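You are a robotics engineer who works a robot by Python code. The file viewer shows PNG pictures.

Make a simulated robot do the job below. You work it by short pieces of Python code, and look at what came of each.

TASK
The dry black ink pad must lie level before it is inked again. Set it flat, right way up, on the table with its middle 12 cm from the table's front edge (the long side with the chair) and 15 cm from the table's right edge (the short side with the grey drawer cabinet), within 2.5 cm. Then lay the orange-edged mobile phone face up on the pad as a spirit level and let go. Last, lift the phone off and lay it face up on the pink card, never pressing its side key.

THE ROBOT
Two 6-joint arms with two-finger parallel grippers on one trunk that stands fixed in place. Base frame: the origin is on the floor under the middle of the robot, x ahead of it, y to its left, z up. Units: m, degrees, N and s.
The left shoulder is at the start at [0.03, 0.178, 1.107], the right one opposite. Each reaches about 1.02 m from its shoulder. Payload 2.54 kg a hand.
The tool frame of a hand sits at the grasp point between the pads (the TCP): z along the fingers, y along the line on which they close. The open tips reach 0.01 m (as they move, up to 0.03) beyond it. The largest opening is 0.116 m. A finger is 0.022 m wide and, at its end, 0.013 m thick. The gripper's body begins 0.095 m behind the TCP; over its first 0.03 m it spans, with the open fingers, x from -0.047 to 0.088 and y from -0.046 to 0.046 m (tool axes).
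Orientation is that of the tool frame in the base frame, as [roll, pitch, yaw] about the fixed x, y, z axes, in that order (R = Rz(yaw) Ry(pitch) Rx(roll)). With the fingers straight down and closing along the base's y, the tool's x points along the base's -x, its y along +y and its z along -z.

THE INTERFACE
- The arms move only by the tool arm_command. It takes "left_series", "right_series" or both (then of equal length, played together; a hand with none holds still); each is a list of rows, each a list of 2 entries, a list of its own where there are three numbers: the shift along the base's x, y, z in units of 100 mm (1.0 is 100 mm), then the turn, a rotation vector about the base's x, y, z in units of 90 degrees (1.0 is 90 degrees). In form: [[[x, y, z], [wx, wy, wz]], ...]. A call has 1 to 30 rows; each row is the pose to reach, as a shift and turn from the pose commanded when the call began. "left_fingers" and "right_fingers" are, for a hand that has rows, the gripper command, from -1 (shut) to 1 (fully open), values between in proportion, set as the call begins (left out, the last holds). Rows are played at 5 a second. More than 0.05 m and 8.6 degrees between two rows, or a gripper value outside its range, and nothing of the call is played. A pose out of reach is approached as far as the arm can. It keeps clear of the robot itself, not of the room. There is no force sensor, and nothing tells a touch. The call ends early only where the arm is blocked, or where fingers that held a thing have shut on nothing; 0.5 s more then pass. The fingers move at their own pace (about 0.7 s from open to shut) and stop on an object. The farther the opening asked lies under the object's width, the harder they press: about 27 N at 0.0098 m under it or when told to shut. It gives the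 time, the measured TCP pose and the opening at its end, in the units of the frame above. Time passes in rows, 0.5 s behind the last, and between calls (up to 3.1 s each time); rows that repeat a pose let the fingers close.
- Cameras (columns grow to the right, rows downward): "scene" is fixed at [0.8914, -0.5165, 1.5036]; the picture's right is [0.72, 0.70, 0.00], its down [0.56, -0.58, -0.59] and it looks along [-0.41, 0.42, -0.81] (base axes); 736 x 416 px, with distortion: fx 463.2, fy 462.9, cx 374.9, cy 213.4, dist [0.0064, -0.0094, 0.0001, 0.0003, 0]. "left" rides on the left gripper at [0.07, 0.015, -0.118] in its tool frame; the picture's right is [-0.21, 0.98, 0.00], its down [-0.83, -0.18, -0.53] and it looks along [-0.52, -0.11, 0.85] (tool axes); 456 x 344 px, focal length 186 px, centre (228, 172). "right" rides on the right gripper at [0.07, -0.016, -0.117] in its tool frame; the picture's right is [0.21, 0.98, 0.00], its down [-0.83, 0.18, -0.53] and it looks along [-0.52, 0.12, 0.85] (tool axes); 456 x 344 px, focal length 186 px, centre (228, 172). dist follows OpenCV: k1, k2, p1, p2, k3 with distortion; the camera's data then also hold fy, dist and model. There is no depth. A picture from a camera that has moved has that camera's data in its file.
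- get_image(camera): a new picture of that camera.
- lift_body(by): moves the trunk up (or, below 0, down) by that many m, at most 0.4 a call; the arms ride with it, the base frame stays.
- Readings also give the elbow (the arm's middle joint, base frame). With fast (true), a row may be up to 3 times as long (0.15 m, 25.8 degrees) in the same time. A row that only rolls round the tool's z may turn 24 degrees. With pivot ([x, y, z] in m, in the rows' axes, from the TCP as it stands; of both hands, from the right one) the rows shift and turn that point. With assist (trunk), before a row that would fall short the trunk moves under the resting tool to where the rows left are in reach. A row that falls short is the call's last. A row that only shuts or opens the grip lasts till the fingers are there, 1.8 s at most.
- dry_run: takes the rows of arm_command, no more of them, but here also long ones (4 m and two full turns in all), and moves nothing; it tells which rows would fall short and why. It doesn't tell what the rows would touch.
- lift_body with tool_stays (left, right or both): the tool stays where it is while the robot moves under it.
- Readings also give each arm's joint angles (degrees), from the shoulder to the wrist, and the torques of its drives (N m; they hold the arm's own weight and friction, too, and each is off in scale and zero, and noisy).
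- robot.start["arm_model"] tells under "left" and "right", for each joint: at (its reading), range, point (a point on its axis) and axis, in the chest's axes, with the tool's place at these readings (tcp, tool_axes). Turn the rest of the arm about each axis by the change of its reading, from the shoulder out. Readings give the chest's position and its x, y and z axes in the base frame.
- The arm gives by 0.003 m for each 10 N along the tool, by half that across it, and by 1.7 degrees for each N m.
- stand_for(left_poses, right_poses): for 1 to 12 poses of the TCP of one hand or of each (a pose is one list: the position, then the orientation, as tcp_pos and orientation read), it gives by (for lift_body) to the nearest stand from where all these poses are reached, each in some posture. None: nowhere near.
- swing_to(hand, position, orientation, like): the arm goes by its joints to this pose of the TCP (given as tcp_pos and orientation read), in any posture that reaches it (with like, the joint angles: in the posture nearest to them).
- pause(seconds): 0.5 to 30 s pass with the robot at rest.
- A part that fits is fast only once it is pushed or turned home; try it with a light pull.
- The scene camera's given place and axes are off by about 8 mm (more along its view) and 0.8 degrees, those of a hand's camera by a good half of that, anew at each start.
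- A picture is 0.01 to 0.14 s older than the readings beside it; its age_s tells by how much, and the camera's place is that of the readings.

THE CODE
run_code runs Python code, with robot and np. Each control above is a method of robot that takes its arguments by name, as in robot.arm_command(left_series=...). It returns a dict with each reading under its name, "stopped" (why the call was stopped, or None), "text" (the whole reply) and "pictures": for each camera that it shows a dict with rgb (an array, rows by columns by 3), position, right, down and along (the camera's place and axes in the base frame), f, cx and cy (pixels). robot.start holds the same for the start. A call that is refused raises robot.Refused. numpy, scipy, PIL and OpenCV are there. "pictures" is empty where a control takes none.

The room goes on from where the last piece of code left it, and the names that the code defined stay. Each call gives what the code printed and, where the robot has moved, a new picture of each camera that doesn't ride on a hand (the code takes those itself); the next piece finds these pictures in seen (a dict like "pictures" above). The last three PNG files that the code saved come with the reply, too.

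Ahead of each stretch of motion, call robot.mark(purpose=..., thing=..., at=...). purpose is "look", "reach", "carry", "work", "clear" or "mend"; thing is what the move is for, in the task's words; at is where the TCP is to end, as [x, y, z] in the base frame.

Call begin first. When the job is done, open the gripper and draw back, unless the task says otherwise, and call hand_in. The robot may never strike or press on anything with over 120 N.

Request:
begin()

```text
The code runs in /workdir/runs/start0.
time_s: 0.0
left_tcp_pos: [0.585, 0.0798, 1.0449]
left_orientation: [180.0, 0.0, -180.0]
left_opening: 0.1161
left_joint angles: [-10.0, 27.0, 0.0, 113.2, 0.0, 89.9, 10.1]
left_joint torques: [-0.1, -18.72, -2.37, -10.06, 0.03, -0.21, -0.01]
left_elbow: [0.189, 0.1503, 1.4224]
right_tcp_pos: [0.3498, -0.3145, 0.9895]
right_orientation: [-180.0, -0.1, -180.0]
right_opening: 0.1163
right_joint angles: [23.3, 1.1, 0.0, 133.2, 0.0, 89.9, -23.3]
right_joint torques: [-0.33, -9.63, -0.54, -10.75, 0.01, -0.13, 0.29]
right_elbow: [0.0351, -0.1821, 1.4599]
trunk travel left (down, up): [-0.154, 0.386]
chest position: [0.0028, 0.0, 1.1054]
chest axes: [[1.0, 0.0002, -0.0024], [-0.0002, 1.0, 0.0006], [0.0024, -0.0006, 1.0]]
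at 0 s; pictures: scene
```

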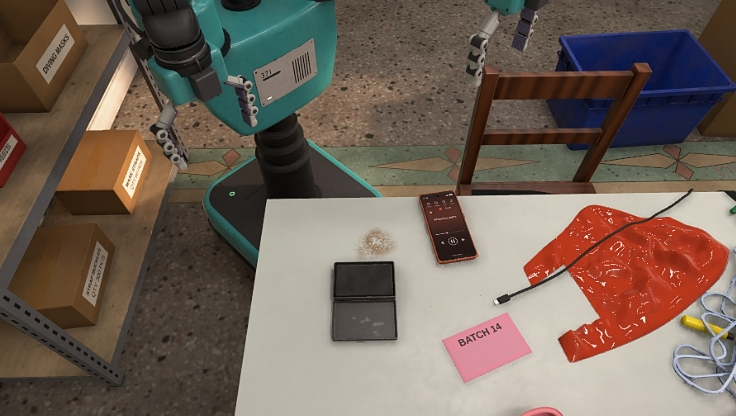

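```python
from PIL import Image
import cv2, json
print(robot.start.keys())
print(robot.start['text'])
print(robot.start['arm_model'])
def save(p,name,s=2):
    im=Image.fromarray(p['rgb']); im=im.resize((im.width*s,im.height*s),Image.LANCZOS); im.save(name)
P0={}
for c in ['scene','left','right']:
    r=robot.get_image(camera=c)
    p=r['pictures'][c]; P0[c]=p
    print(c,{k:v for k,v in p.items() if k!='rgb'})
    save(p,c+'.png',2)
```

```text
dict_keys(['stopped', 'text', 'time_s', 'left_tcp_pos', 'left_orientation', 'left_opening', 'left_joint angles', 'left_joint torques', 'left_elbow', 'right_tcp_pos', 'right_orientation', 'right_opening', 'right_joint angles', 'right_joint torques', 'right_elbow', 'trunk travel left (down, up)', 'chest position', 'chest axes', 'pictures', 'arm_model'])
time_s: 0.0
left_tcp_pos: [0.585, 0.0798, 1.0449]
left_orientation: [180.0, 0.0, -180.0]
left_opening: 0.1161
left_joint angles: [-10.0, 27.0, 0.0, 113.2, 0.0, 89.9, 10.1]
left_joint torques: [-0.1, -18.72, -2.37, -10.06, 0.03, -0.21, -0.01]
left_elbow: [0.189, 0.1503, 1.4224]
right_tcp_pos: [0.3498, -0.3145, 0.9895]
right_orientation: [-180.0, -0.1, -180.0]
right_opening: 0.1163
right_joint angles: [23.3, 1.1, 0.0, 133.2, 0.0, 89.9, -23.3]
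right_joint torques: [-0.33, -9.63, -0.54, -10.75, 0.01, -0.13, 0.29]
right_elbow: [0.0351, -0.1821, 1.4599]
trunk travel left (down, up): [-0.154, 0.386]
chest position: [0.0028, 0.0, 1.1054]
chest axes: [[1.0, 0.0002, -0.0024], [-0.0002, 1.0, 0.0006], [0.0024, -0.0006, 1.0]]
{'left': {'at': [-10.05, 27.01, 0.0, 113.23, -0.01, 89.91, 10.06], 'range': [[-129.0, 129.0], [-52.0, 84.0], [0.0, 0.0], [28.0, 167.0], [-164.0, 164.0], [-115.0, 115.0], [-172.0, 172.0]], 'point': [[0.0277, 0.1787, -0.1625], [0.0273, 0.1787, 0.0013], [0.0745, 0.1704, 0.0959], [0.1846, 0.1509, 0.3167], [0.4803, 0.0985, 0.1887], [0.5788, 0.0811, 0.189], [0.579, 0.081, 0.124]], 'axis': [[-0.0024, 0.0006, 1.0], [0.0, 0.0, 0.0], [0.0, 0.0, 0.0], [0.0, 0.0, 0.0], [-0.9847, 0.1745, -0.0025], [0.1745, 0.9847, 0.0001], [-0.004, 0.0006, 1.0]], 'slides': [False, False, False, False, False, False, False], 'tcp': [0.5797, 0.0809, -0.056], 'tool_axes': [[-1.0, -0.0002, -0.004], [-0.0002, 1.0, -0.0006], [0.004, -0.0006, -1.0]]}, 'right': {'at': [23.28, 1.1, 0.0, 133.2, 0.03, 89.92, -23.28], 'range': [[-129.0, 129.0], [-52.0, 84.0], [0.0, 0.0], [28.0, 167.0], [-164.0, 164.0], [-115.0, 115.0], [-172.0, 172.0]], 'point': [[0.0277, -0.1776, -0.1623], [0.0273, -0.1775, 0.0015], [0.0289, -0.1783, 0.1075], [0.0327, -0.18, 0.355], [0.2518, -0.2741, 0.1322], [0.3436, -0.3137, 0.1324], [0.3439, -0.3137, 0.0674]], 'axis': [[0.0024, -0.0006, -1.0], [0.0, 0.0, 0.0], [0.0, 0.0, 0.0], [0.0, 0.0, 0.0], [0.9186, -0.3952, 0.0025], [0.3952, 0.9186, 0.0009], [0.0039, -0.0006, -1.0]], 'slides': [False, False, False, False, False, False, False], 'tcp': [0.3446, -0.3138, -0.1126], 'tool_axes': [[-1.0, -0.0001, -0.0039], [-0.0001, 1.0, -0.0006], [0.0039, -0.0006, -1.0]]}}
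scene {'position': array([ 0.8914, -0.5165,  1.5036]), 'right': array([0.7154, 0.6987, 0.    ]), 'down': array([ 0.5645, -0.578 , -0.5893]), 'along': array([-0.4117,  0.4216, -0.8079]), 'f': 463.2, 'cx': 374.9, 'cy': 213.4, 'fy': 462.9, 'dist': array([ 0.0064, -0.0094,  0.0001,  0.0003,  0.    ]), 'model': 'radial', 'age_s': 0.09}
left {'position': array([0.5143, 0.0952, 1.1613]), 'right': array([ 2.147e-01,  9.767e-01, -2.000e-04]), 'down': array([ 0.8265, -0.1816,  0.5328]), 'along': array([ 0.5204, -0.1145, -0.8463]), 'f': 185.6, 'cx': 228.0, 'cy': 172.0, 'age_s': 0.041}
right {'position': array([ 0.2785, -0.3298,  1.1062]), 'right': array([-0.2144,  0.9767,  0.0025]), 'down': array([0.8275, 0.1803, 0.5317]), 'along': array([ 0.5189,  0.116 , -0.847 ]), 'f': 185.6, 'cx': 228.0, 'cy': 172.0, 'age_s': 0.043}
at 0 s; pictures: scene.png, left.png, right.png
```

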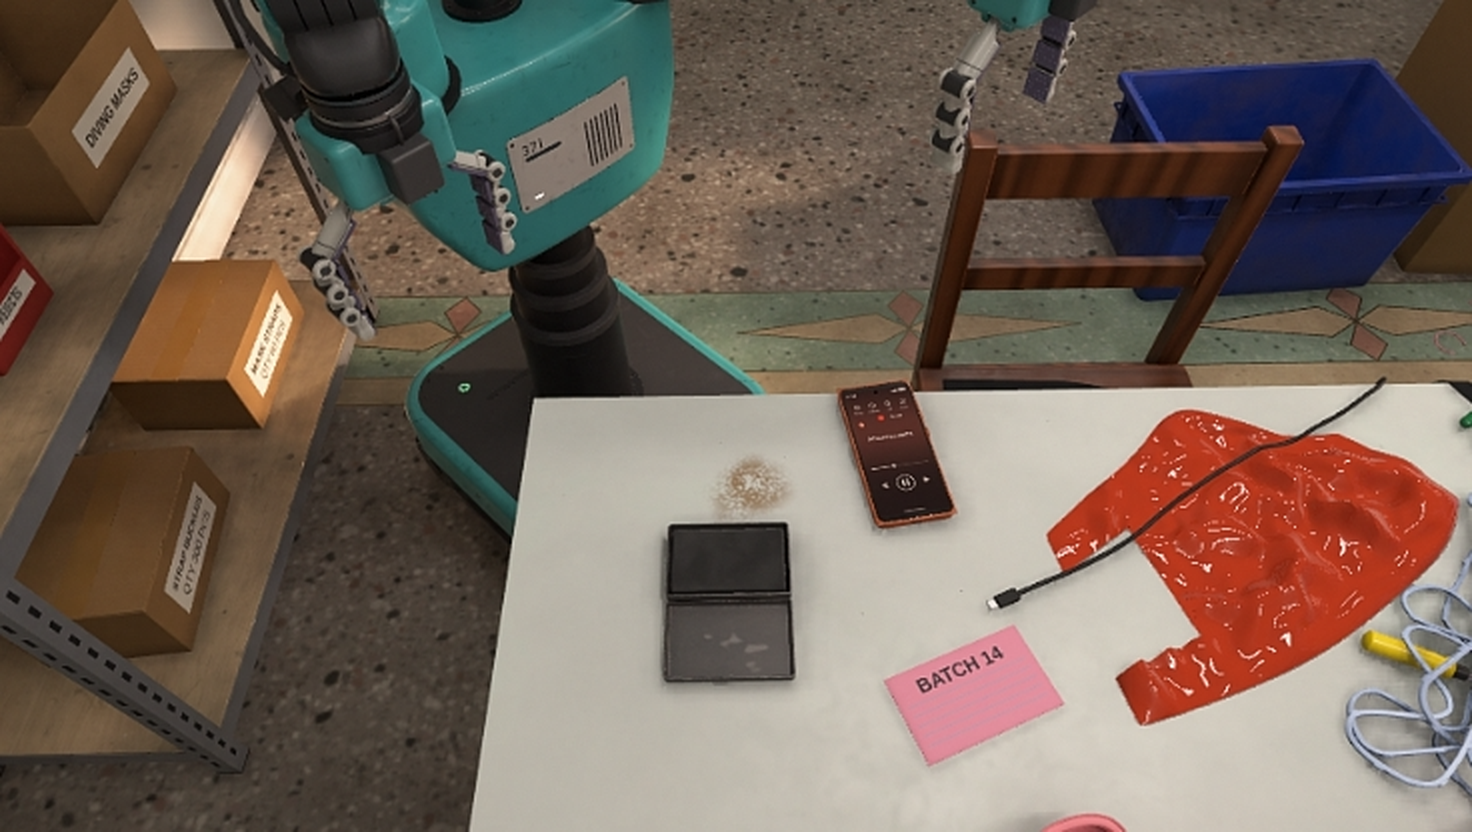

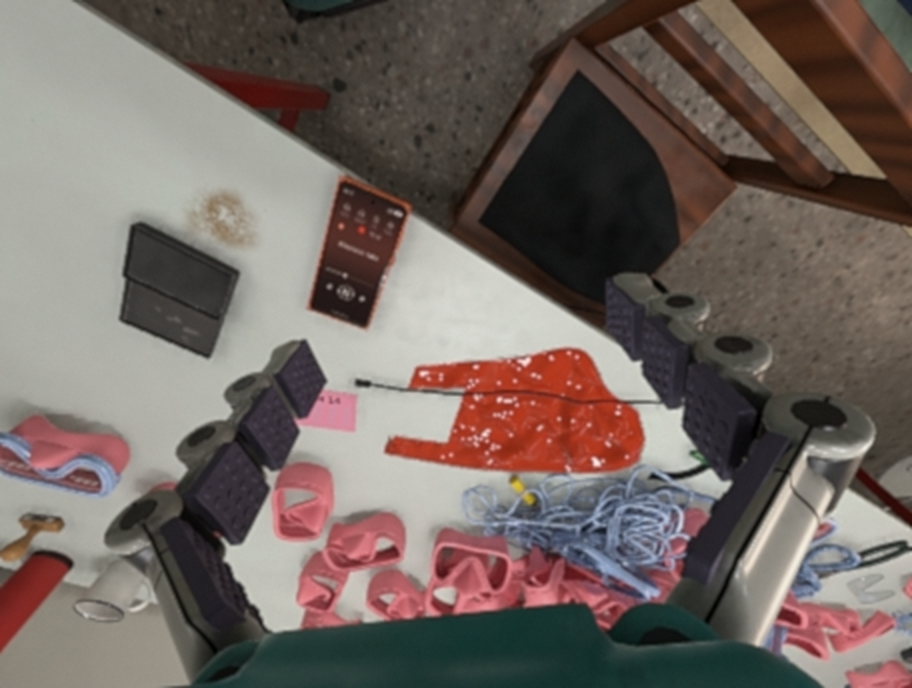

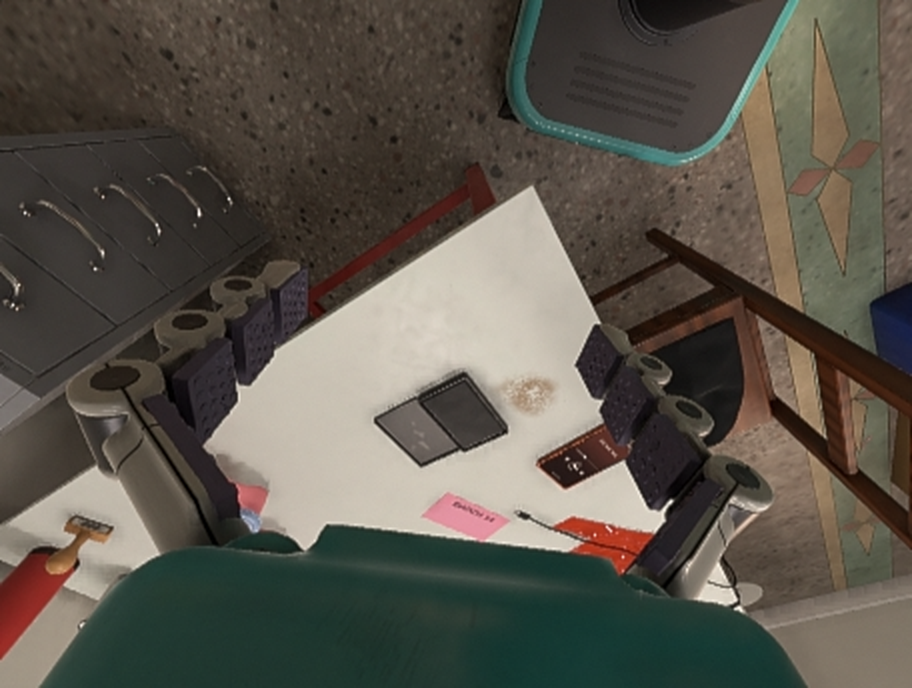

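```python
from PIL import ImageDraw
def crop(p,box,name,s=6,grid=10):
    im=Image.fromarray(p['rgb']).crop(box); im=im.resize((im.width*s,im.height*s),Image.BICUBIC)
    d=ImageDraw.Draw(im)
    if grid:
        for x in range((box[0]+grid-1)//grid*grid,box[2],grid):
            X=(x-box[0]+0.5)*s; d.line([(X,0),(X,6)],fill=(0,255,255)); d.text((X+1,7),str(x),fill=(0,0,255))
        for y in range((box[1]+grid-1)//grid*grid,box[3],grid):
            Y=(y-box[1]+0.5)*s; d.line([(0,Y),(6,Y)],fill=(0,255,255)); d.text((8,Y-5),str(y),fill=(0,0,255))
    im.save(name)
crop(P0['scene'],(310,180,500,355),'a.png',6)
crop(P0['left'],(45,75,220,195),'b.png',7)
crop(P0['right'],(170,160,330,280),'c.png',7)
```

```text
at 0 s; pictures: a.png, b.png, c.png
```

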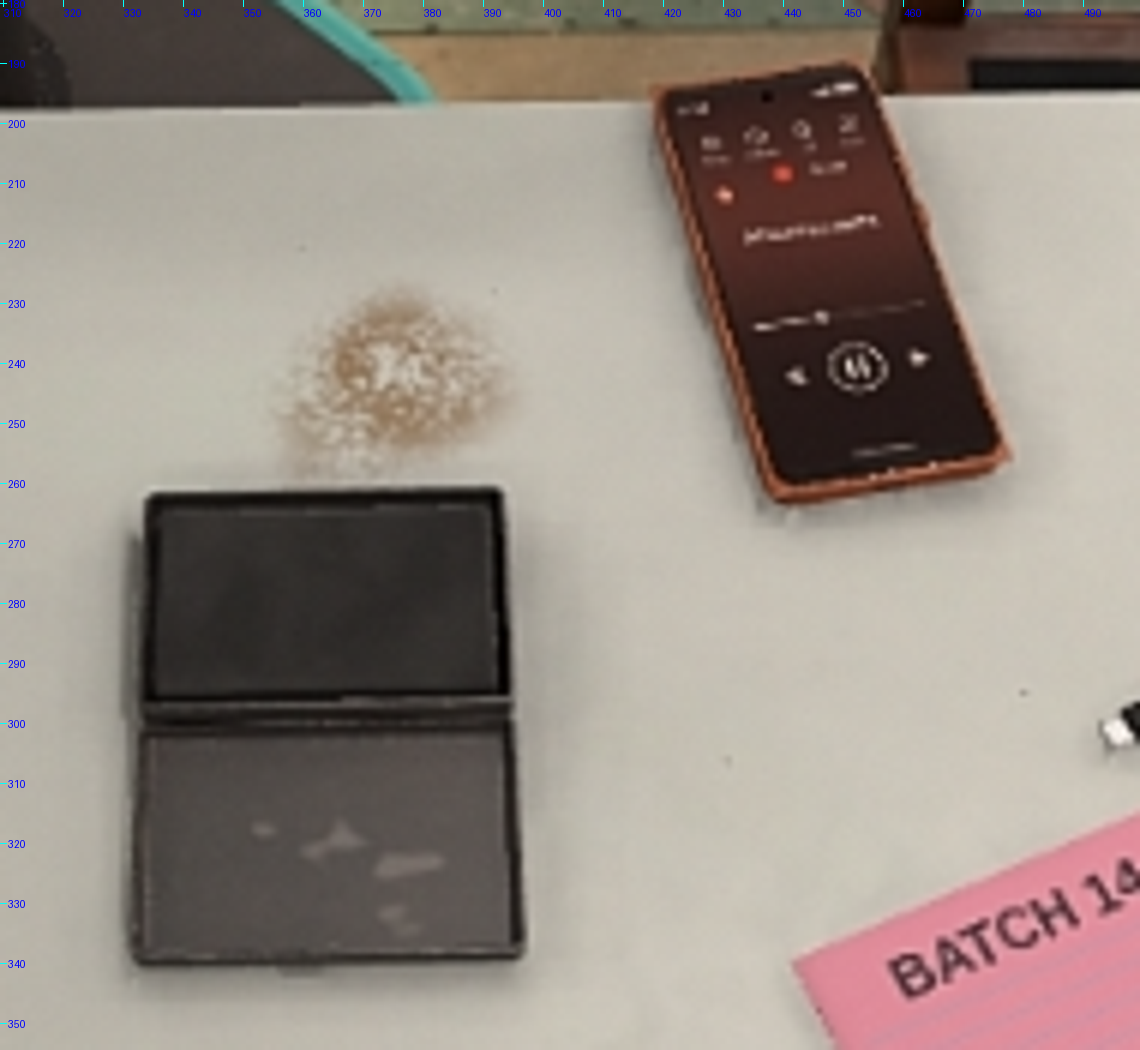

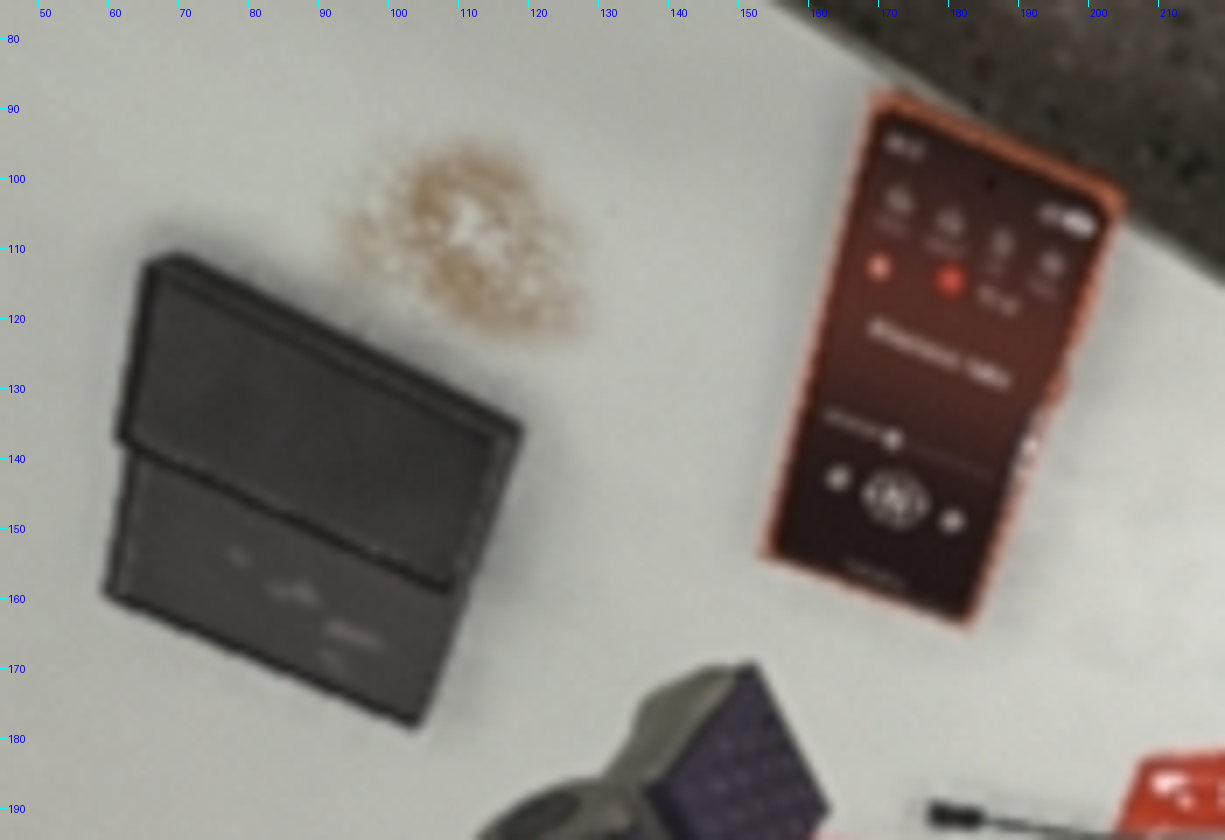

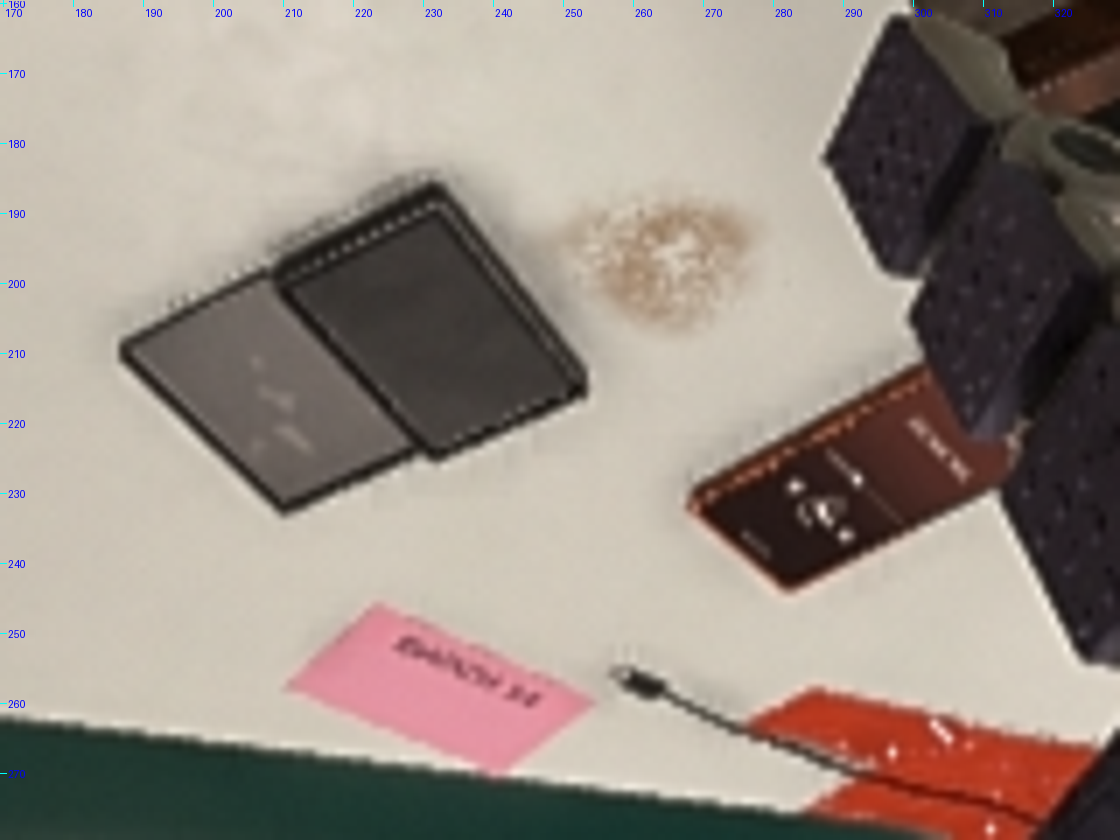

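```python
def ray(p,u,v):
    if 'dist' in p:
        K=np.array([[p['f'],0,p['cx']],[0,p['fy'],p['cy']],[0,0,1]])
        x,y=cv2.undistortPoints(np.array([[[u,v]]],float),K,np.array(p['dist']))[0,0]
    else: x,y=(u-p['cx'])/p['f'],(v-p['cy'])/p['f']
    d=p['along']+x*p['right']+y*p['down']; return np.array(p['position']),d/np.linalg.norm(d)
def onz(p,u,v,z):
    o,d=ray(p,u,v); return o+d*(z-o[2])/d[2]
def proj(p,X):
    X=np.atleast_2d(X)-p['position']; c=np.stack([X@p['right'],X@p['down'],X@p['along']],1)
    x=c[:,0]/c[:,2]; y=c[:,1]/c[:,2]
    if 'dist' in p:
        k1,k2,p1,p2,k3=p['dist']; r2=x*x+y*y; f=1+k1*r2+k2*r2**2+k3*r2**3
        x,y=x*f+2*p1*x*y+p2*(r2+2*x*x), y*f+p1*(r2+2*y*y)+2*p2*x*y
    return np.stack([p['cx']+p['f']*x,p['cy']+p.get('fy',p['f'])*y],1)
def tri(obs):
    A=np.zeros((3,3));b=np.zeros(3)
    for p,u,v in obs:
        o,d=ray(p,u,v); M=np.eye(3)-np.outer(d,d); A+=M;b+=M@o
    X=np.linalg.solve(A,b)
    return X,[np.round(proj(p,X)[0]-[u,v],1).tolist() for p,u,v in obs]
S,L,R=P0['scene'],P0['left'],P0['right']
np.set_printoptions(precision=4,suppress=True)
pts={'corner':[(S,267,199),(R,266,92)],
'lidA':[(S,331.5,339.5),(L,59,159.5),(R,186.5,209.5)],
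'lidB':[(S,396.5,338.5),(L,104,178.5),(R,210,233)],
'stain':[(S,374.5,240.5),(L,111.5,107),(R,265,196.5)],
'play':[(S,452.3,240.5),(L,172.5,145.5),(R,287,232.5)],
'plug':[(S,494,301),(L,176,190.7),(R,257,255.5)],
'cardTL':[(S,442,339.7),(R,223.3,245.5)],
'cardTR':[(S,507.5,312.5),(R,254.5,260),(L,178,196)],
'cardBL':[(S,464,382.5),(R,210,258)],
'trayTL':[(S,333.5,261.5),(L,65,112),(R,231.5,188)],
'trayBR':[(S,394.3,296),(L,108.5,159.5),(R,231.5,225.3)],
'red':[(S,440,208.3),(L,180.3,114.5)],
}
for k,o in pts.items(): print(k,*tri(o))
crop(P0['scene'],(225,180,345,416),'a.png',4)
crop(P0['scene'],(430,290,550,400),'b.png',7)
crop(P0['right'],(90,70,330,240),'c.png',5)
```

```text
corner [ 0.3183 -0.2499  0.7442] [[0.1, -0.1], [-0.2, -0.1]]
lidA [ 0.6374 -0.3627  0.7495] [[-0.8, 0.1], [1.1, -1.3], [-0.6, 1.4]]
lidB [ 0.7143 -0.2863  0.7493] [[-1.3, 0.6], [0.8, -0.9], [-0.0, 1.2]]
stain [ 0.5517 -0.1716  0.7463] [[-0.6, 1.4], [-0.3, -0.6], [1.0, 0.7]]
play [ 0.6614 -0.0714  0.7534] [[-1.0, 1.6], [0.3, -1.1], [0.6, 1.4]]
plug [ 0.7937 -0.1165  0.7468] [[-0.6, 2.6], [-0.3, -1.4], [1.2, 1.7]]
cardTL [ 0.7698 -0.2327  0.7406] [[-1.5, 1.5], [1.0, 0.5]]
cardTR [ 0.8199 -0.1178  0.7443] [[-2.6, 1.8], [0.8, 1.1], [0.8, -0.1]]
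cardBL [ 0.8403 -0.263   0.7417] [[-1.4, 1.4], [0.9, 0.4]]
trayTL [ 0.5361 -0.2632  0.7599] [[-0.5, 1.4], [-0.4, -1.9], [0.3, 1.5]]
trayBR [ 0.6612 -0.2352  0.7582] [[-1.3, 0.7], [0.9, -1.1], [-0.0, 1.4]]
red [ 0.5971 -0.0278  0.7596] [[0.2, 0.0], [-0.1, -0.1]]
at 0 s; pictures: a.png, b.png, c.png
```

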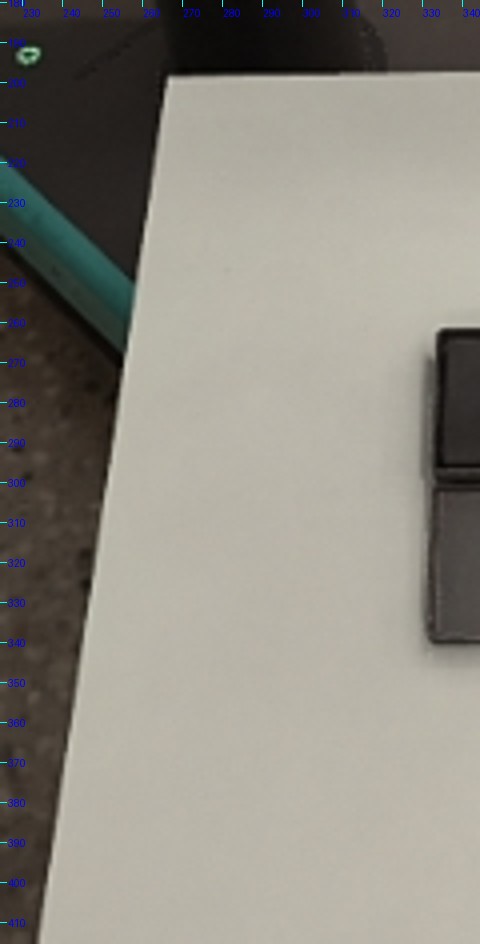

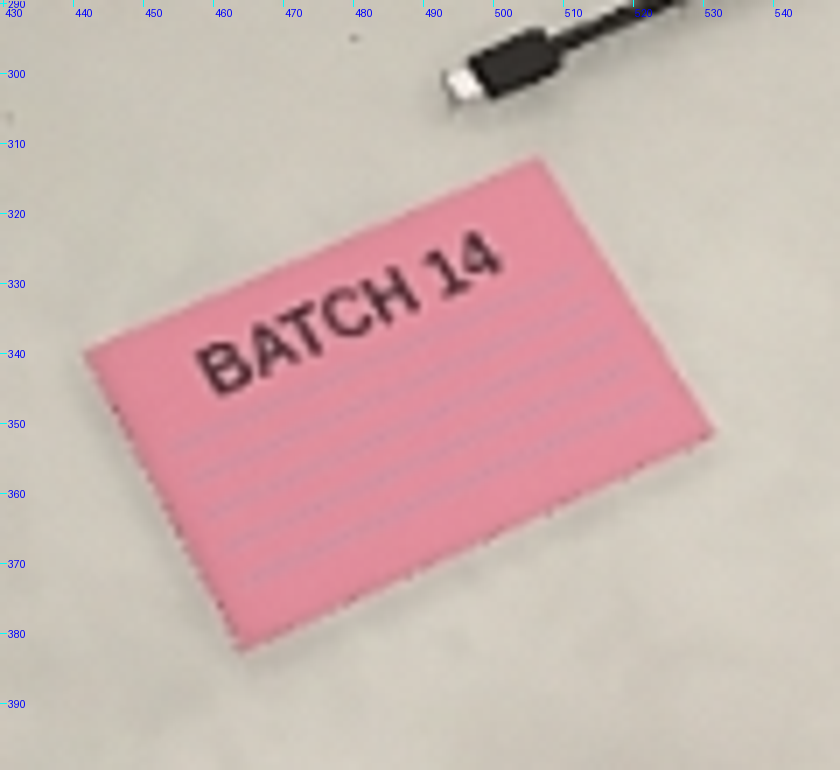

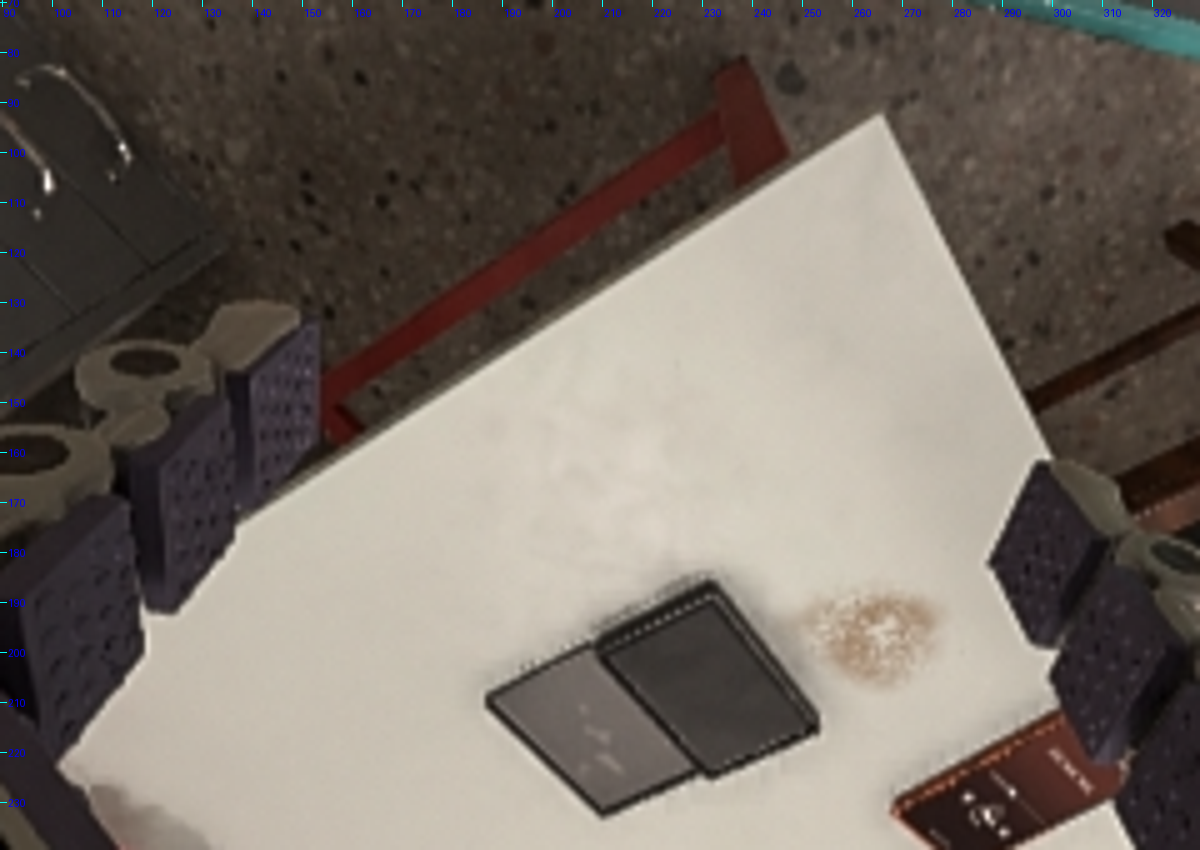

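```python
def ortho(p,c,ang,half,z,res=0.0004):
    e1=np.array([np.cos(np.radians(ang)),np.sin(np.radians(ang)),0]); e2=np.array([e1[1],-e1[0],0])
    a=np.arange(-half[0],half[0]+1e-9,res); b=np.arange(-half[1],half[1]+1e-9,res)
    A,B=np.meshgrid(a,b); X=np.array([c[0],c[1],z])+A[...,None]*e1+B[...,None]*e2
    uv=proj(p,X.reshape(-1,3)).reshape(A.shape+(2,)).astype(np.float32)
    im=Image.fromarray(cv2.remap(p['rgb'],uv[...,0],uv[...,1],cv2.INTER_CUBIC))
    d=ImageDraw.Draw(im); st=10 if res<0.0003 else 20
    for k in range(-400,401,st):
        x=(k/1000+half[0])/res; y=(k/1000+half[1])/res
        d.line([(x,0),(x,8)],fill=(0,0,255)); d.text((x+1,8),str(k),fill=(0,0,255))
        d.line([(0,y),(8,y)],fill=(0,0,255)); d.text((10,y-5),str(k),fill=(0,0,255))
    return im
for p,n,z,q in [(S,'tray',0.759,[(333.5,261.5),(393.2,260.5),(394.5,296),(333,297.2)]),(S,'lid',0.7495,[(332.5,301),(395,299.5),(396.7,338),(331.3,339)]),
  (S,'phone',0.755,[(417.2,194.2),(453,189),(478.2,255),(437.8,261.5)]),(L,'phone',0.755,[(168.5,87.5),(205.5,103),(183.3,164.5),(152.5,154)]),
  (S,'card',0.745,[(441.5,339.7),(506.7,311.7),(531.7,351.3),(463.7,382.7)])]:
    Q=np.array([onz(p,u,v,z) for u,v in q]); E=np.roll(Q,-1,0)-Q
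    print(n,Q.mean(0),np.linalg.norm(E,axis=1),np.degrees(np.arctan2(E[:,1],E[:,0])))
for p,q in [(S,[(266.7,198.3),(690,191.5),(234.5,415)]),(R,[(266,92),(300,161),(138,174)])]:
    Q=np.array([onz(p,u,v,0.745) for u,v in q]); E=Q[1:]-Q[0]; print(Q[0],np.degrees(np.arctan2(E[:,1],E[:,0])))
def hcat(ims):
    W=sum(i.width for i in ims); H=max(i.height for i in ims); o=Image.new('RGB',(W,H)); x=0
    for i in ims: o.paste(i,(x,0)); x+=i.width
    return o
hcat([ortho(p,(0.632,-0.052),57,(0.055,0.09),0.755,0.0002) for p in (S,L,R)]).save('a.png')
hcat([ortho(p,(0.624,-0.274),45,(0.07,0.09),0.759,0.00025) for p in (S,L,R)]).save('b.png')
for x in [0.76,0.78,0.8,0.83]:
    print(x,robot.stand_for(right_poses=[[x,-0.19,0.77,180,0,180]])['text'])
```

```text
tray [ 0.5987 -0.2461  0.759 ] [0.1105 0.072  0.1082 0.0723] [  45.4308  -45.1998 -134.4494  136.6451]
lid [ 0.6512 -0.2977  0.7495] [0.1108 0.0707 0.11   0.0695] [  45.8246  -44.8351 -134.7652  135.7537]
phone [ 0.6268 -0.045   0.755 ] [0.0764 0.1626 0.0782 0.1625] [  54.73    -34.5424 -125.3105  144.8432]
phone [ 0.6304 -0.049   0.755 ] [0.0784 0.1624 0.0772 0.1623] [  55.223   -36.2219 -124.8655  144.2002]
card [ 0.83   -0.1865  0.745 ] [0.129  0.0766 0.1294 0.0768] [  67.4999  -22.8772 -112.3996  156.8541]
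[ 0.317  -0.2498  0.745 ] [ 45.4943 -44.4913]
[ 0.3182 -0.2498  0.745 ] [ 44.9684 -45.1678]
0.76 by: 0.0
0.78 by: None
0.8 by: None
0.83 by: None
at 0 s; pictures: scene, a.png, b.png
```

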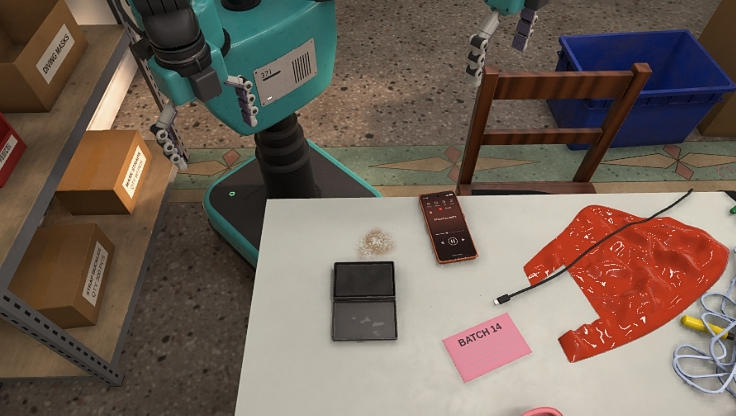

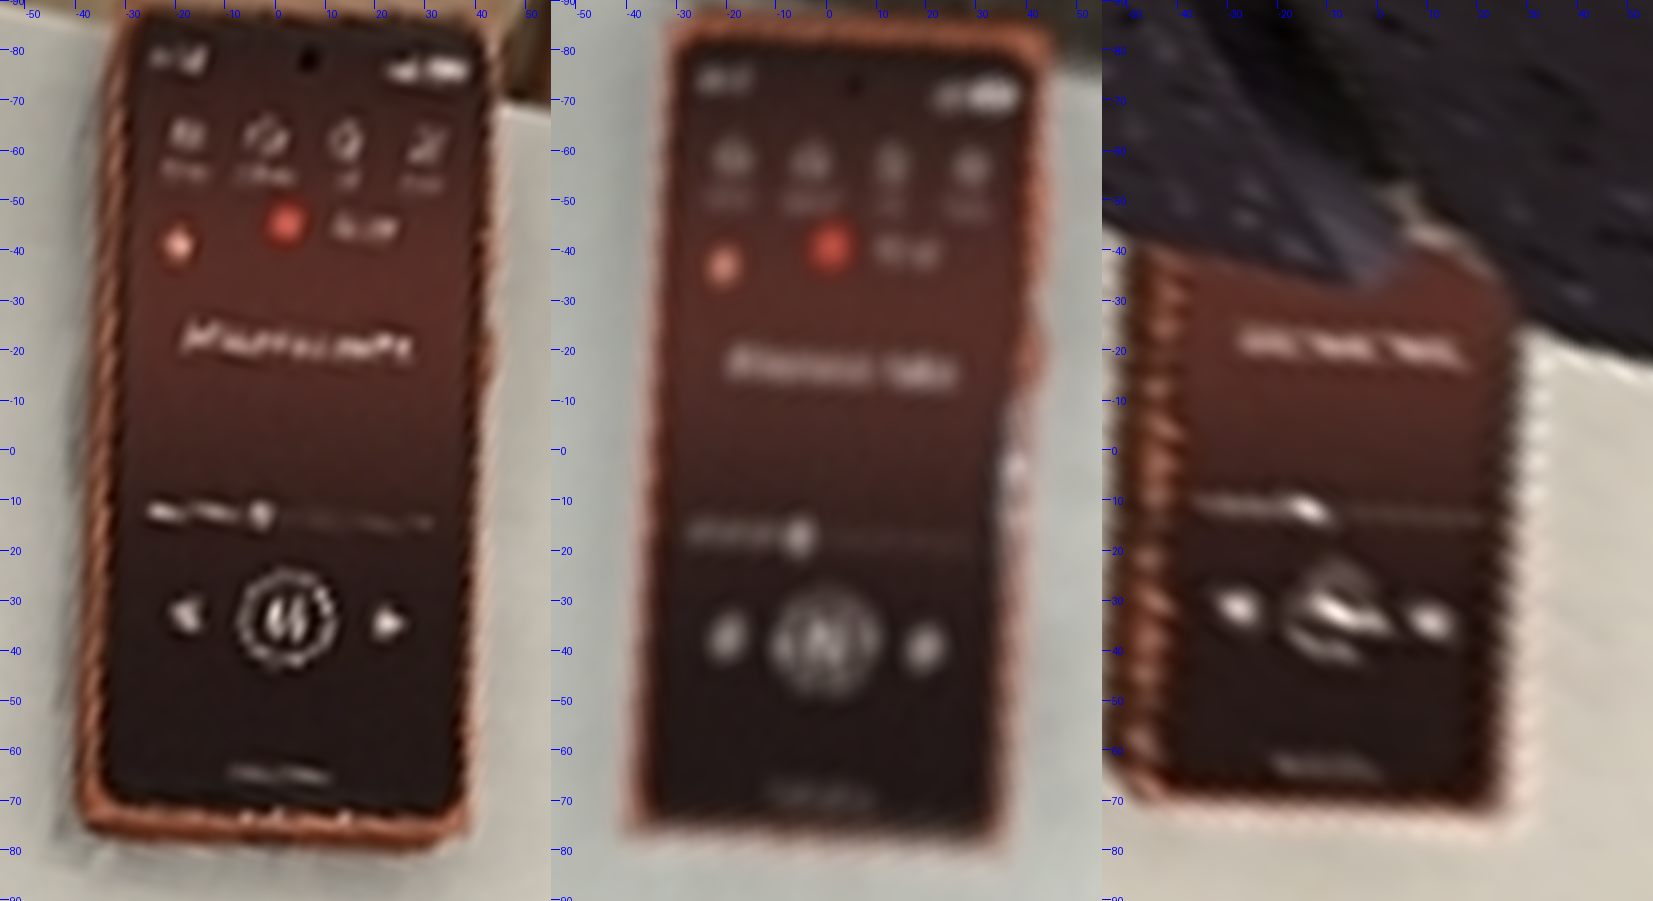

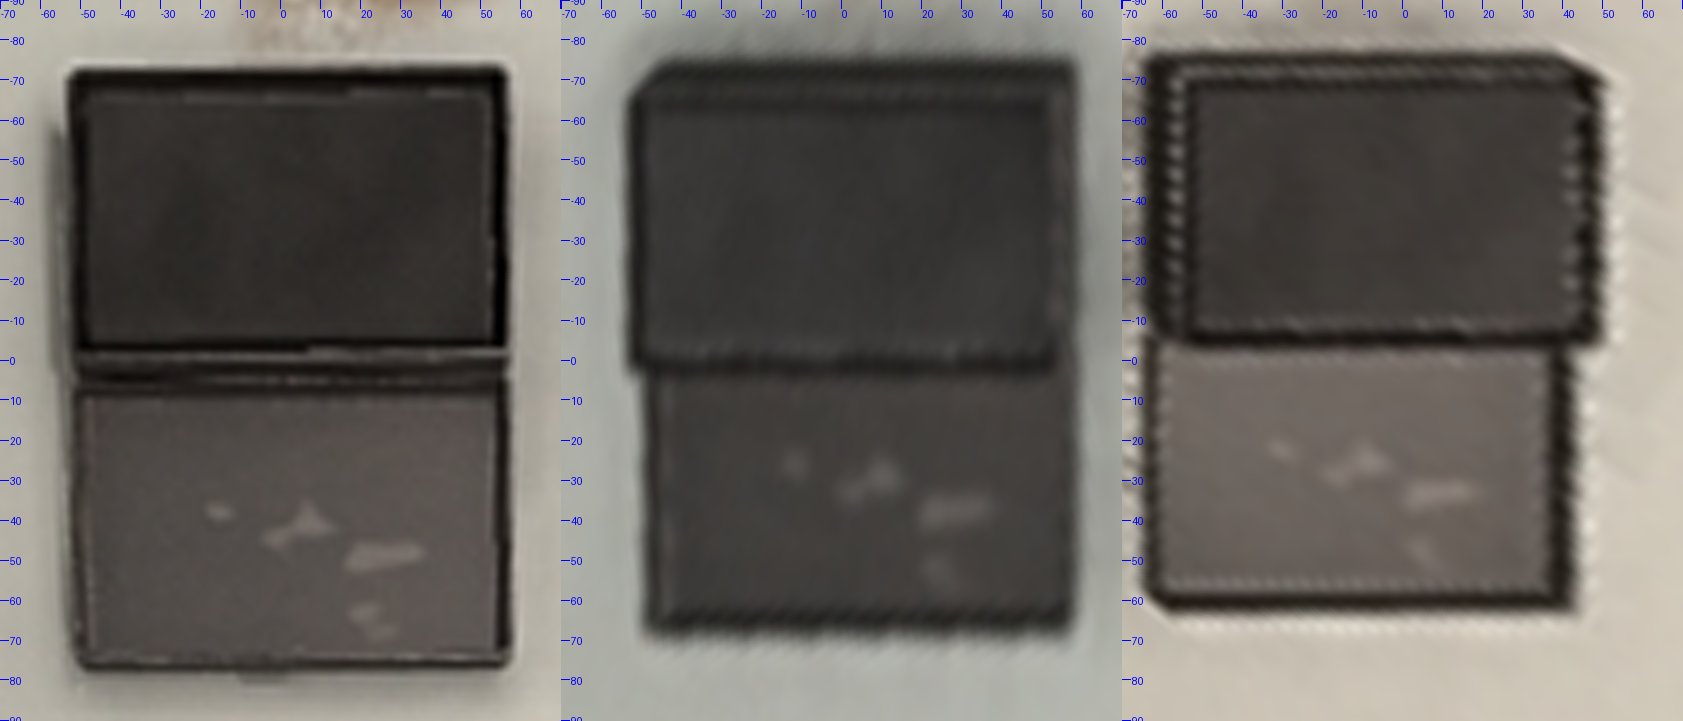

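```python
from scipy.spatial.transform import Rotation as Rot, Slerp
from scipy.interpolate import CubicSpline
def RE(o): return Rot.from_euler('xyz',o,degrees=True)
def down(yaw,lean=0):
    # tool x points to azimuth yaw; lean>0 tips the fingers toward tool +x
    return Rot.from_euler('z',yaw,degrees=True)*Rot.from_euler('x',180,degrees=True)*Rot.from_euler('y',lean,degrees=True)
cmd={h:[np.array(robot.start[h+'_tcp_pos'],float),RE(robot.start[h+'_orientation'])] for h in ('left','right')}
def bez(ctrl,t):
    P=np.repeat(np.array(ctrl,float)[None],len(t),0); t=t[:,None,None]
    while P.shape[1]>1: P=P[:,:-1]*(1-t)+P[:,1:]*t
    return P[:,0]
def plan(h,pos,Rg=None,via=(),step=0.035,astep=7,nmin=2,rspan=(0,1)):
    p0,R0=cmd[h]; Rg=R0 if Rg is None else Rg
    t=np.linspace(0,1,400); C=bez([p0,*via,pos],t); s=np.r_[0,np.cumsum(np.linalg.norm(np.diff(C,axis=0),axis=1))]
    rv=(Rg*R0.inv()).as_rotvec(degrees=True)
    for n in range(nmin,31):
        u=np.arange(0,n+1)/n; e=0.75*(0.5-0.5*np.cos(np.pi*u))+0.25*u
        Pp=np.stack([np.interp(e*s[-1],s,C[:,i]) for i in range(3)],1)
        w=np.clip((e-rspan[0])/(rspan[1]-rspan[0]),0,1)
        if np.linalg.norm(np.diff(Pp,axis=0),axis=1).max()<=step and np.diff(w).max()*np.linalg.norm(rv)<=astep: break
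    rows=[[((Pp[i]-p0)*10).tolist(),(rv*w[i]/90).tolist()] for i in range(1,n+1)]
    return rows,np.array(pos,float),Rg
def show(r,h='right'):
    print('t',r['time_s'],'stopped',r['stopped'],'pos',r[h+'_tcp_pos'],'ori',r[h+'_orientation'],'open',r[h+'_opening'],'\n q',r[h+'_joint angles'],'tau',r[h+'_joint torques'],'chest',r['chest position'],'cmd',cmd[h][0])
def go(h,pos,Rg=None,grip=None,**k):
    rows,p,Rg=plan(h,pos,Rg,**k); a={h+'_series':rows}
    if grip is not None: a[h+'_fingers']=grip
    r=robot.arm_command(**a); cmd[h]=[p,Rg]; print(len(rows),'rows'); show(r,h); return r
V={}
def snap(name,h='right'):
    r=robot.get_image(camera=h); p=r['pictures'][h]; V[name]=p; return p
gp=np.array([0.598+0.0085,-0.249-0.0085])
robot.mark(purpose='reach',thing='black ink pad',at=[gp[0],gp[1],0.762])
r1=go('right',[gp[0],gp[1],0.85],down(135),via=[[gp[0]-0.03,gp[1]-0.005,0.95]],grip=1,step=0.04)
print(r1['text']); print(r1['pictures'].keys())
save(snap('r1'),'a.png',3)
```

```text
12 rows
t 3.8 stopped None pos [0.6048, -0.2571, 0.8517] ori [-179.7, 0.0, 135.3] open 0.1163 
 q [7.8, 47.7, 0.0, 138.7, -0.1, 89.9, 36.9] tau [-0.75, -23.33, -0.59, -10.32, 0.01, -0.12, 0.32] chest [0.0035, -0.0006, 1.1049] cmd [ 0.6065 -0.2575  0.85  ]
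time_s: 3.8
left_tcp_pos: [0.5849, 0.0793, 1.0449]
left_orientation: [179.9, -0.1, -180.0]
left_opening: 0.1161
left_joint angles: [-10.1, 26.8, 0.0, 113.2, 0.0, 89.9, 10.1]
left_joint torques: [-0.14, -18.68, -2.4, -10.07, 0.03, -0.23, -0.01]
left_elbow: [0.1876, 0.1485, 1.4226]
right_tcp_pos: [0.6048, -0.2571, 0.8517]
right_orientation: [-179.7, 0.0, 135.3]
right_opening: 0.1163
right_joint angles: [7.8, 47.7, 0.0, 138.7, -0.1, 89.9, 36.9]
right_joint torques: [-0.75, -23.33, -0.59, -10.32, 0.01, -0.12, 0.32]
right_elbow: [0.2888, -0.213, 1.346]
right joints allow a turn about the tool's z of: [130.0, -210.0]
trunk travel left (down, up): [-0.154, 0.386]
chest position: [0.0035, -0.0006, 1.1049]
chest axes: [[1.0, 0.0, -0.0034], [0.0, 1.0, 0.0005], [0.0034, -0.0005, 1.0]]
dict_keys([])
at 4 s; pictures: scene, a.png
```

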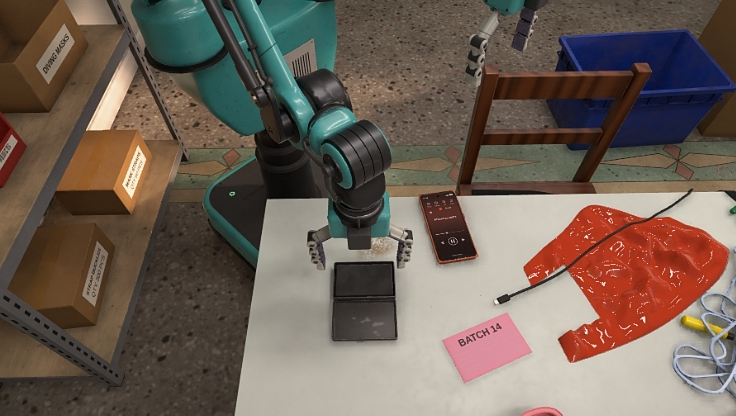

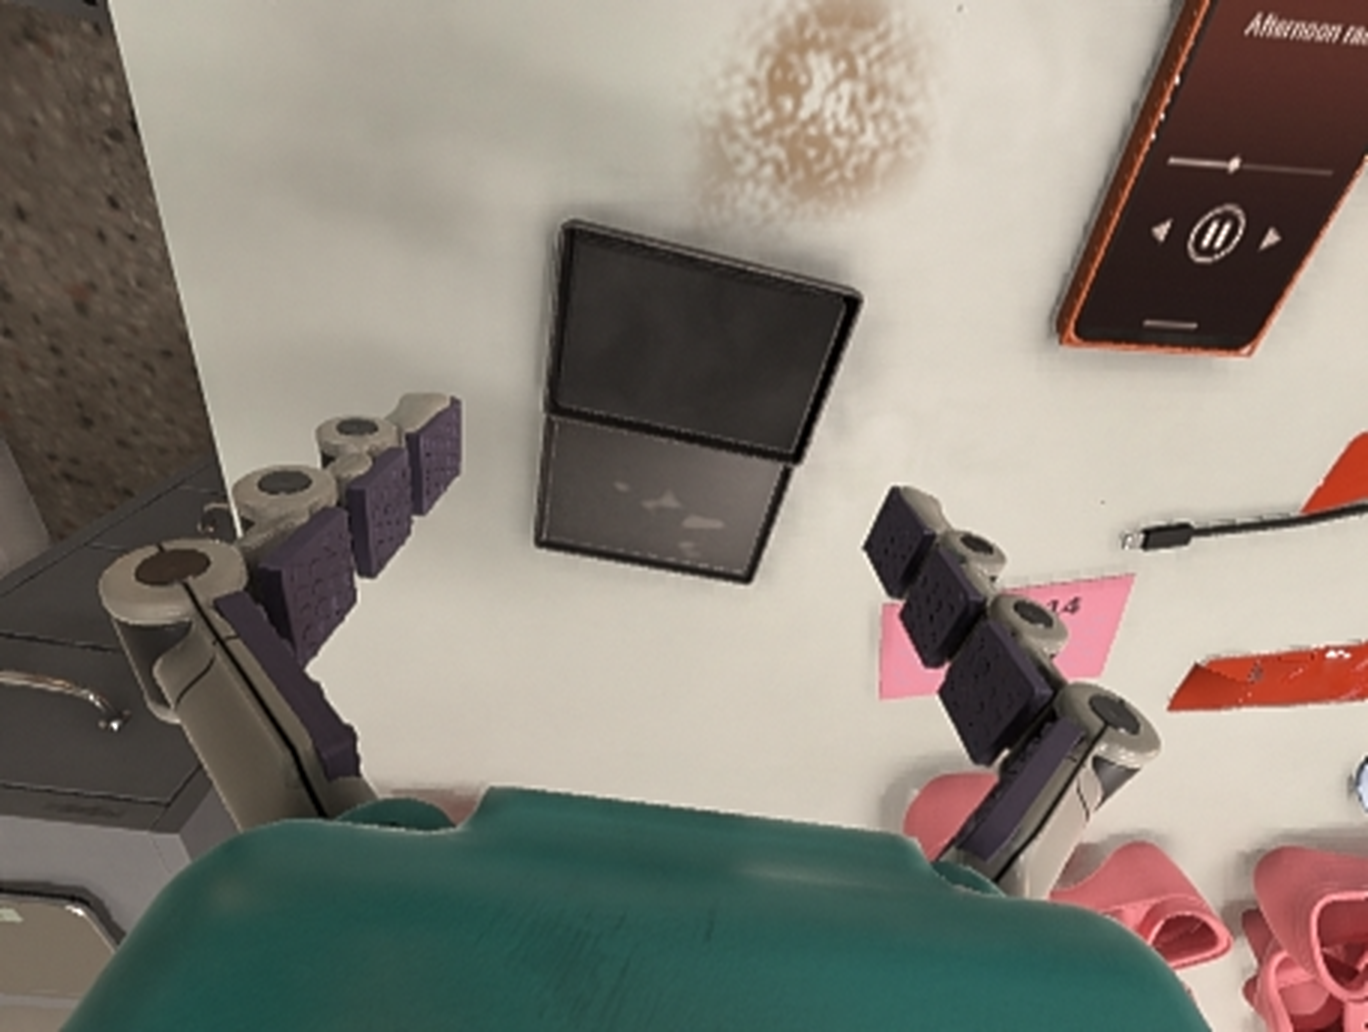

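```python
V['s1']=seen['scene']; R1=V['r1']
print({k:v for k,v in R1.items() if k!='rgb'})
rr=robot.get_image(camera='right'); print(rr.keys(), rr['text']); V['r1b']=rr['pictures']['right']; print({k:v for k,v in V['r1b'].items() if k!='rgb'})
crop(V['r1b'],(120,60,320,210),'a.png',7)
crop(V['r1b'],(280,40,456,250),'b.png',6)
crop(V['s1'],(295,215,425,345),'c.png',9)
```

```text
{'position': array([ 0.5427, -0.2173,  0.9692]), 'right': array([ 0.5343,  0.8453, -0.002 ]), 'down': array([ 0.7155, -0.451 ,  0.5335]), 'along': array([ 0.4501, -0.2865, -0.8458]), 'f': 185.6, 'cx': 228.0, 'cy': 172.0, 'age_s': 0.03}
dict_keys(['stopped', 'text', 'taken', 'pictures']) taken
{'position': array([ 0.5427, -0.2173,  0.9692]), 'right': array([ 0.5343,  0.8453, -0.002 ]), 'down': array([ 0.7155, -0.451 ,  0.5335]), 'along': array([ 0.4501, -0.2865, -0.8458]), 'f': 185.6, 'cx': 228.0, 'cy': 172.0, 'age_s': 0.03}
at 4 s; pictures: a.png, b.png, c.png
```

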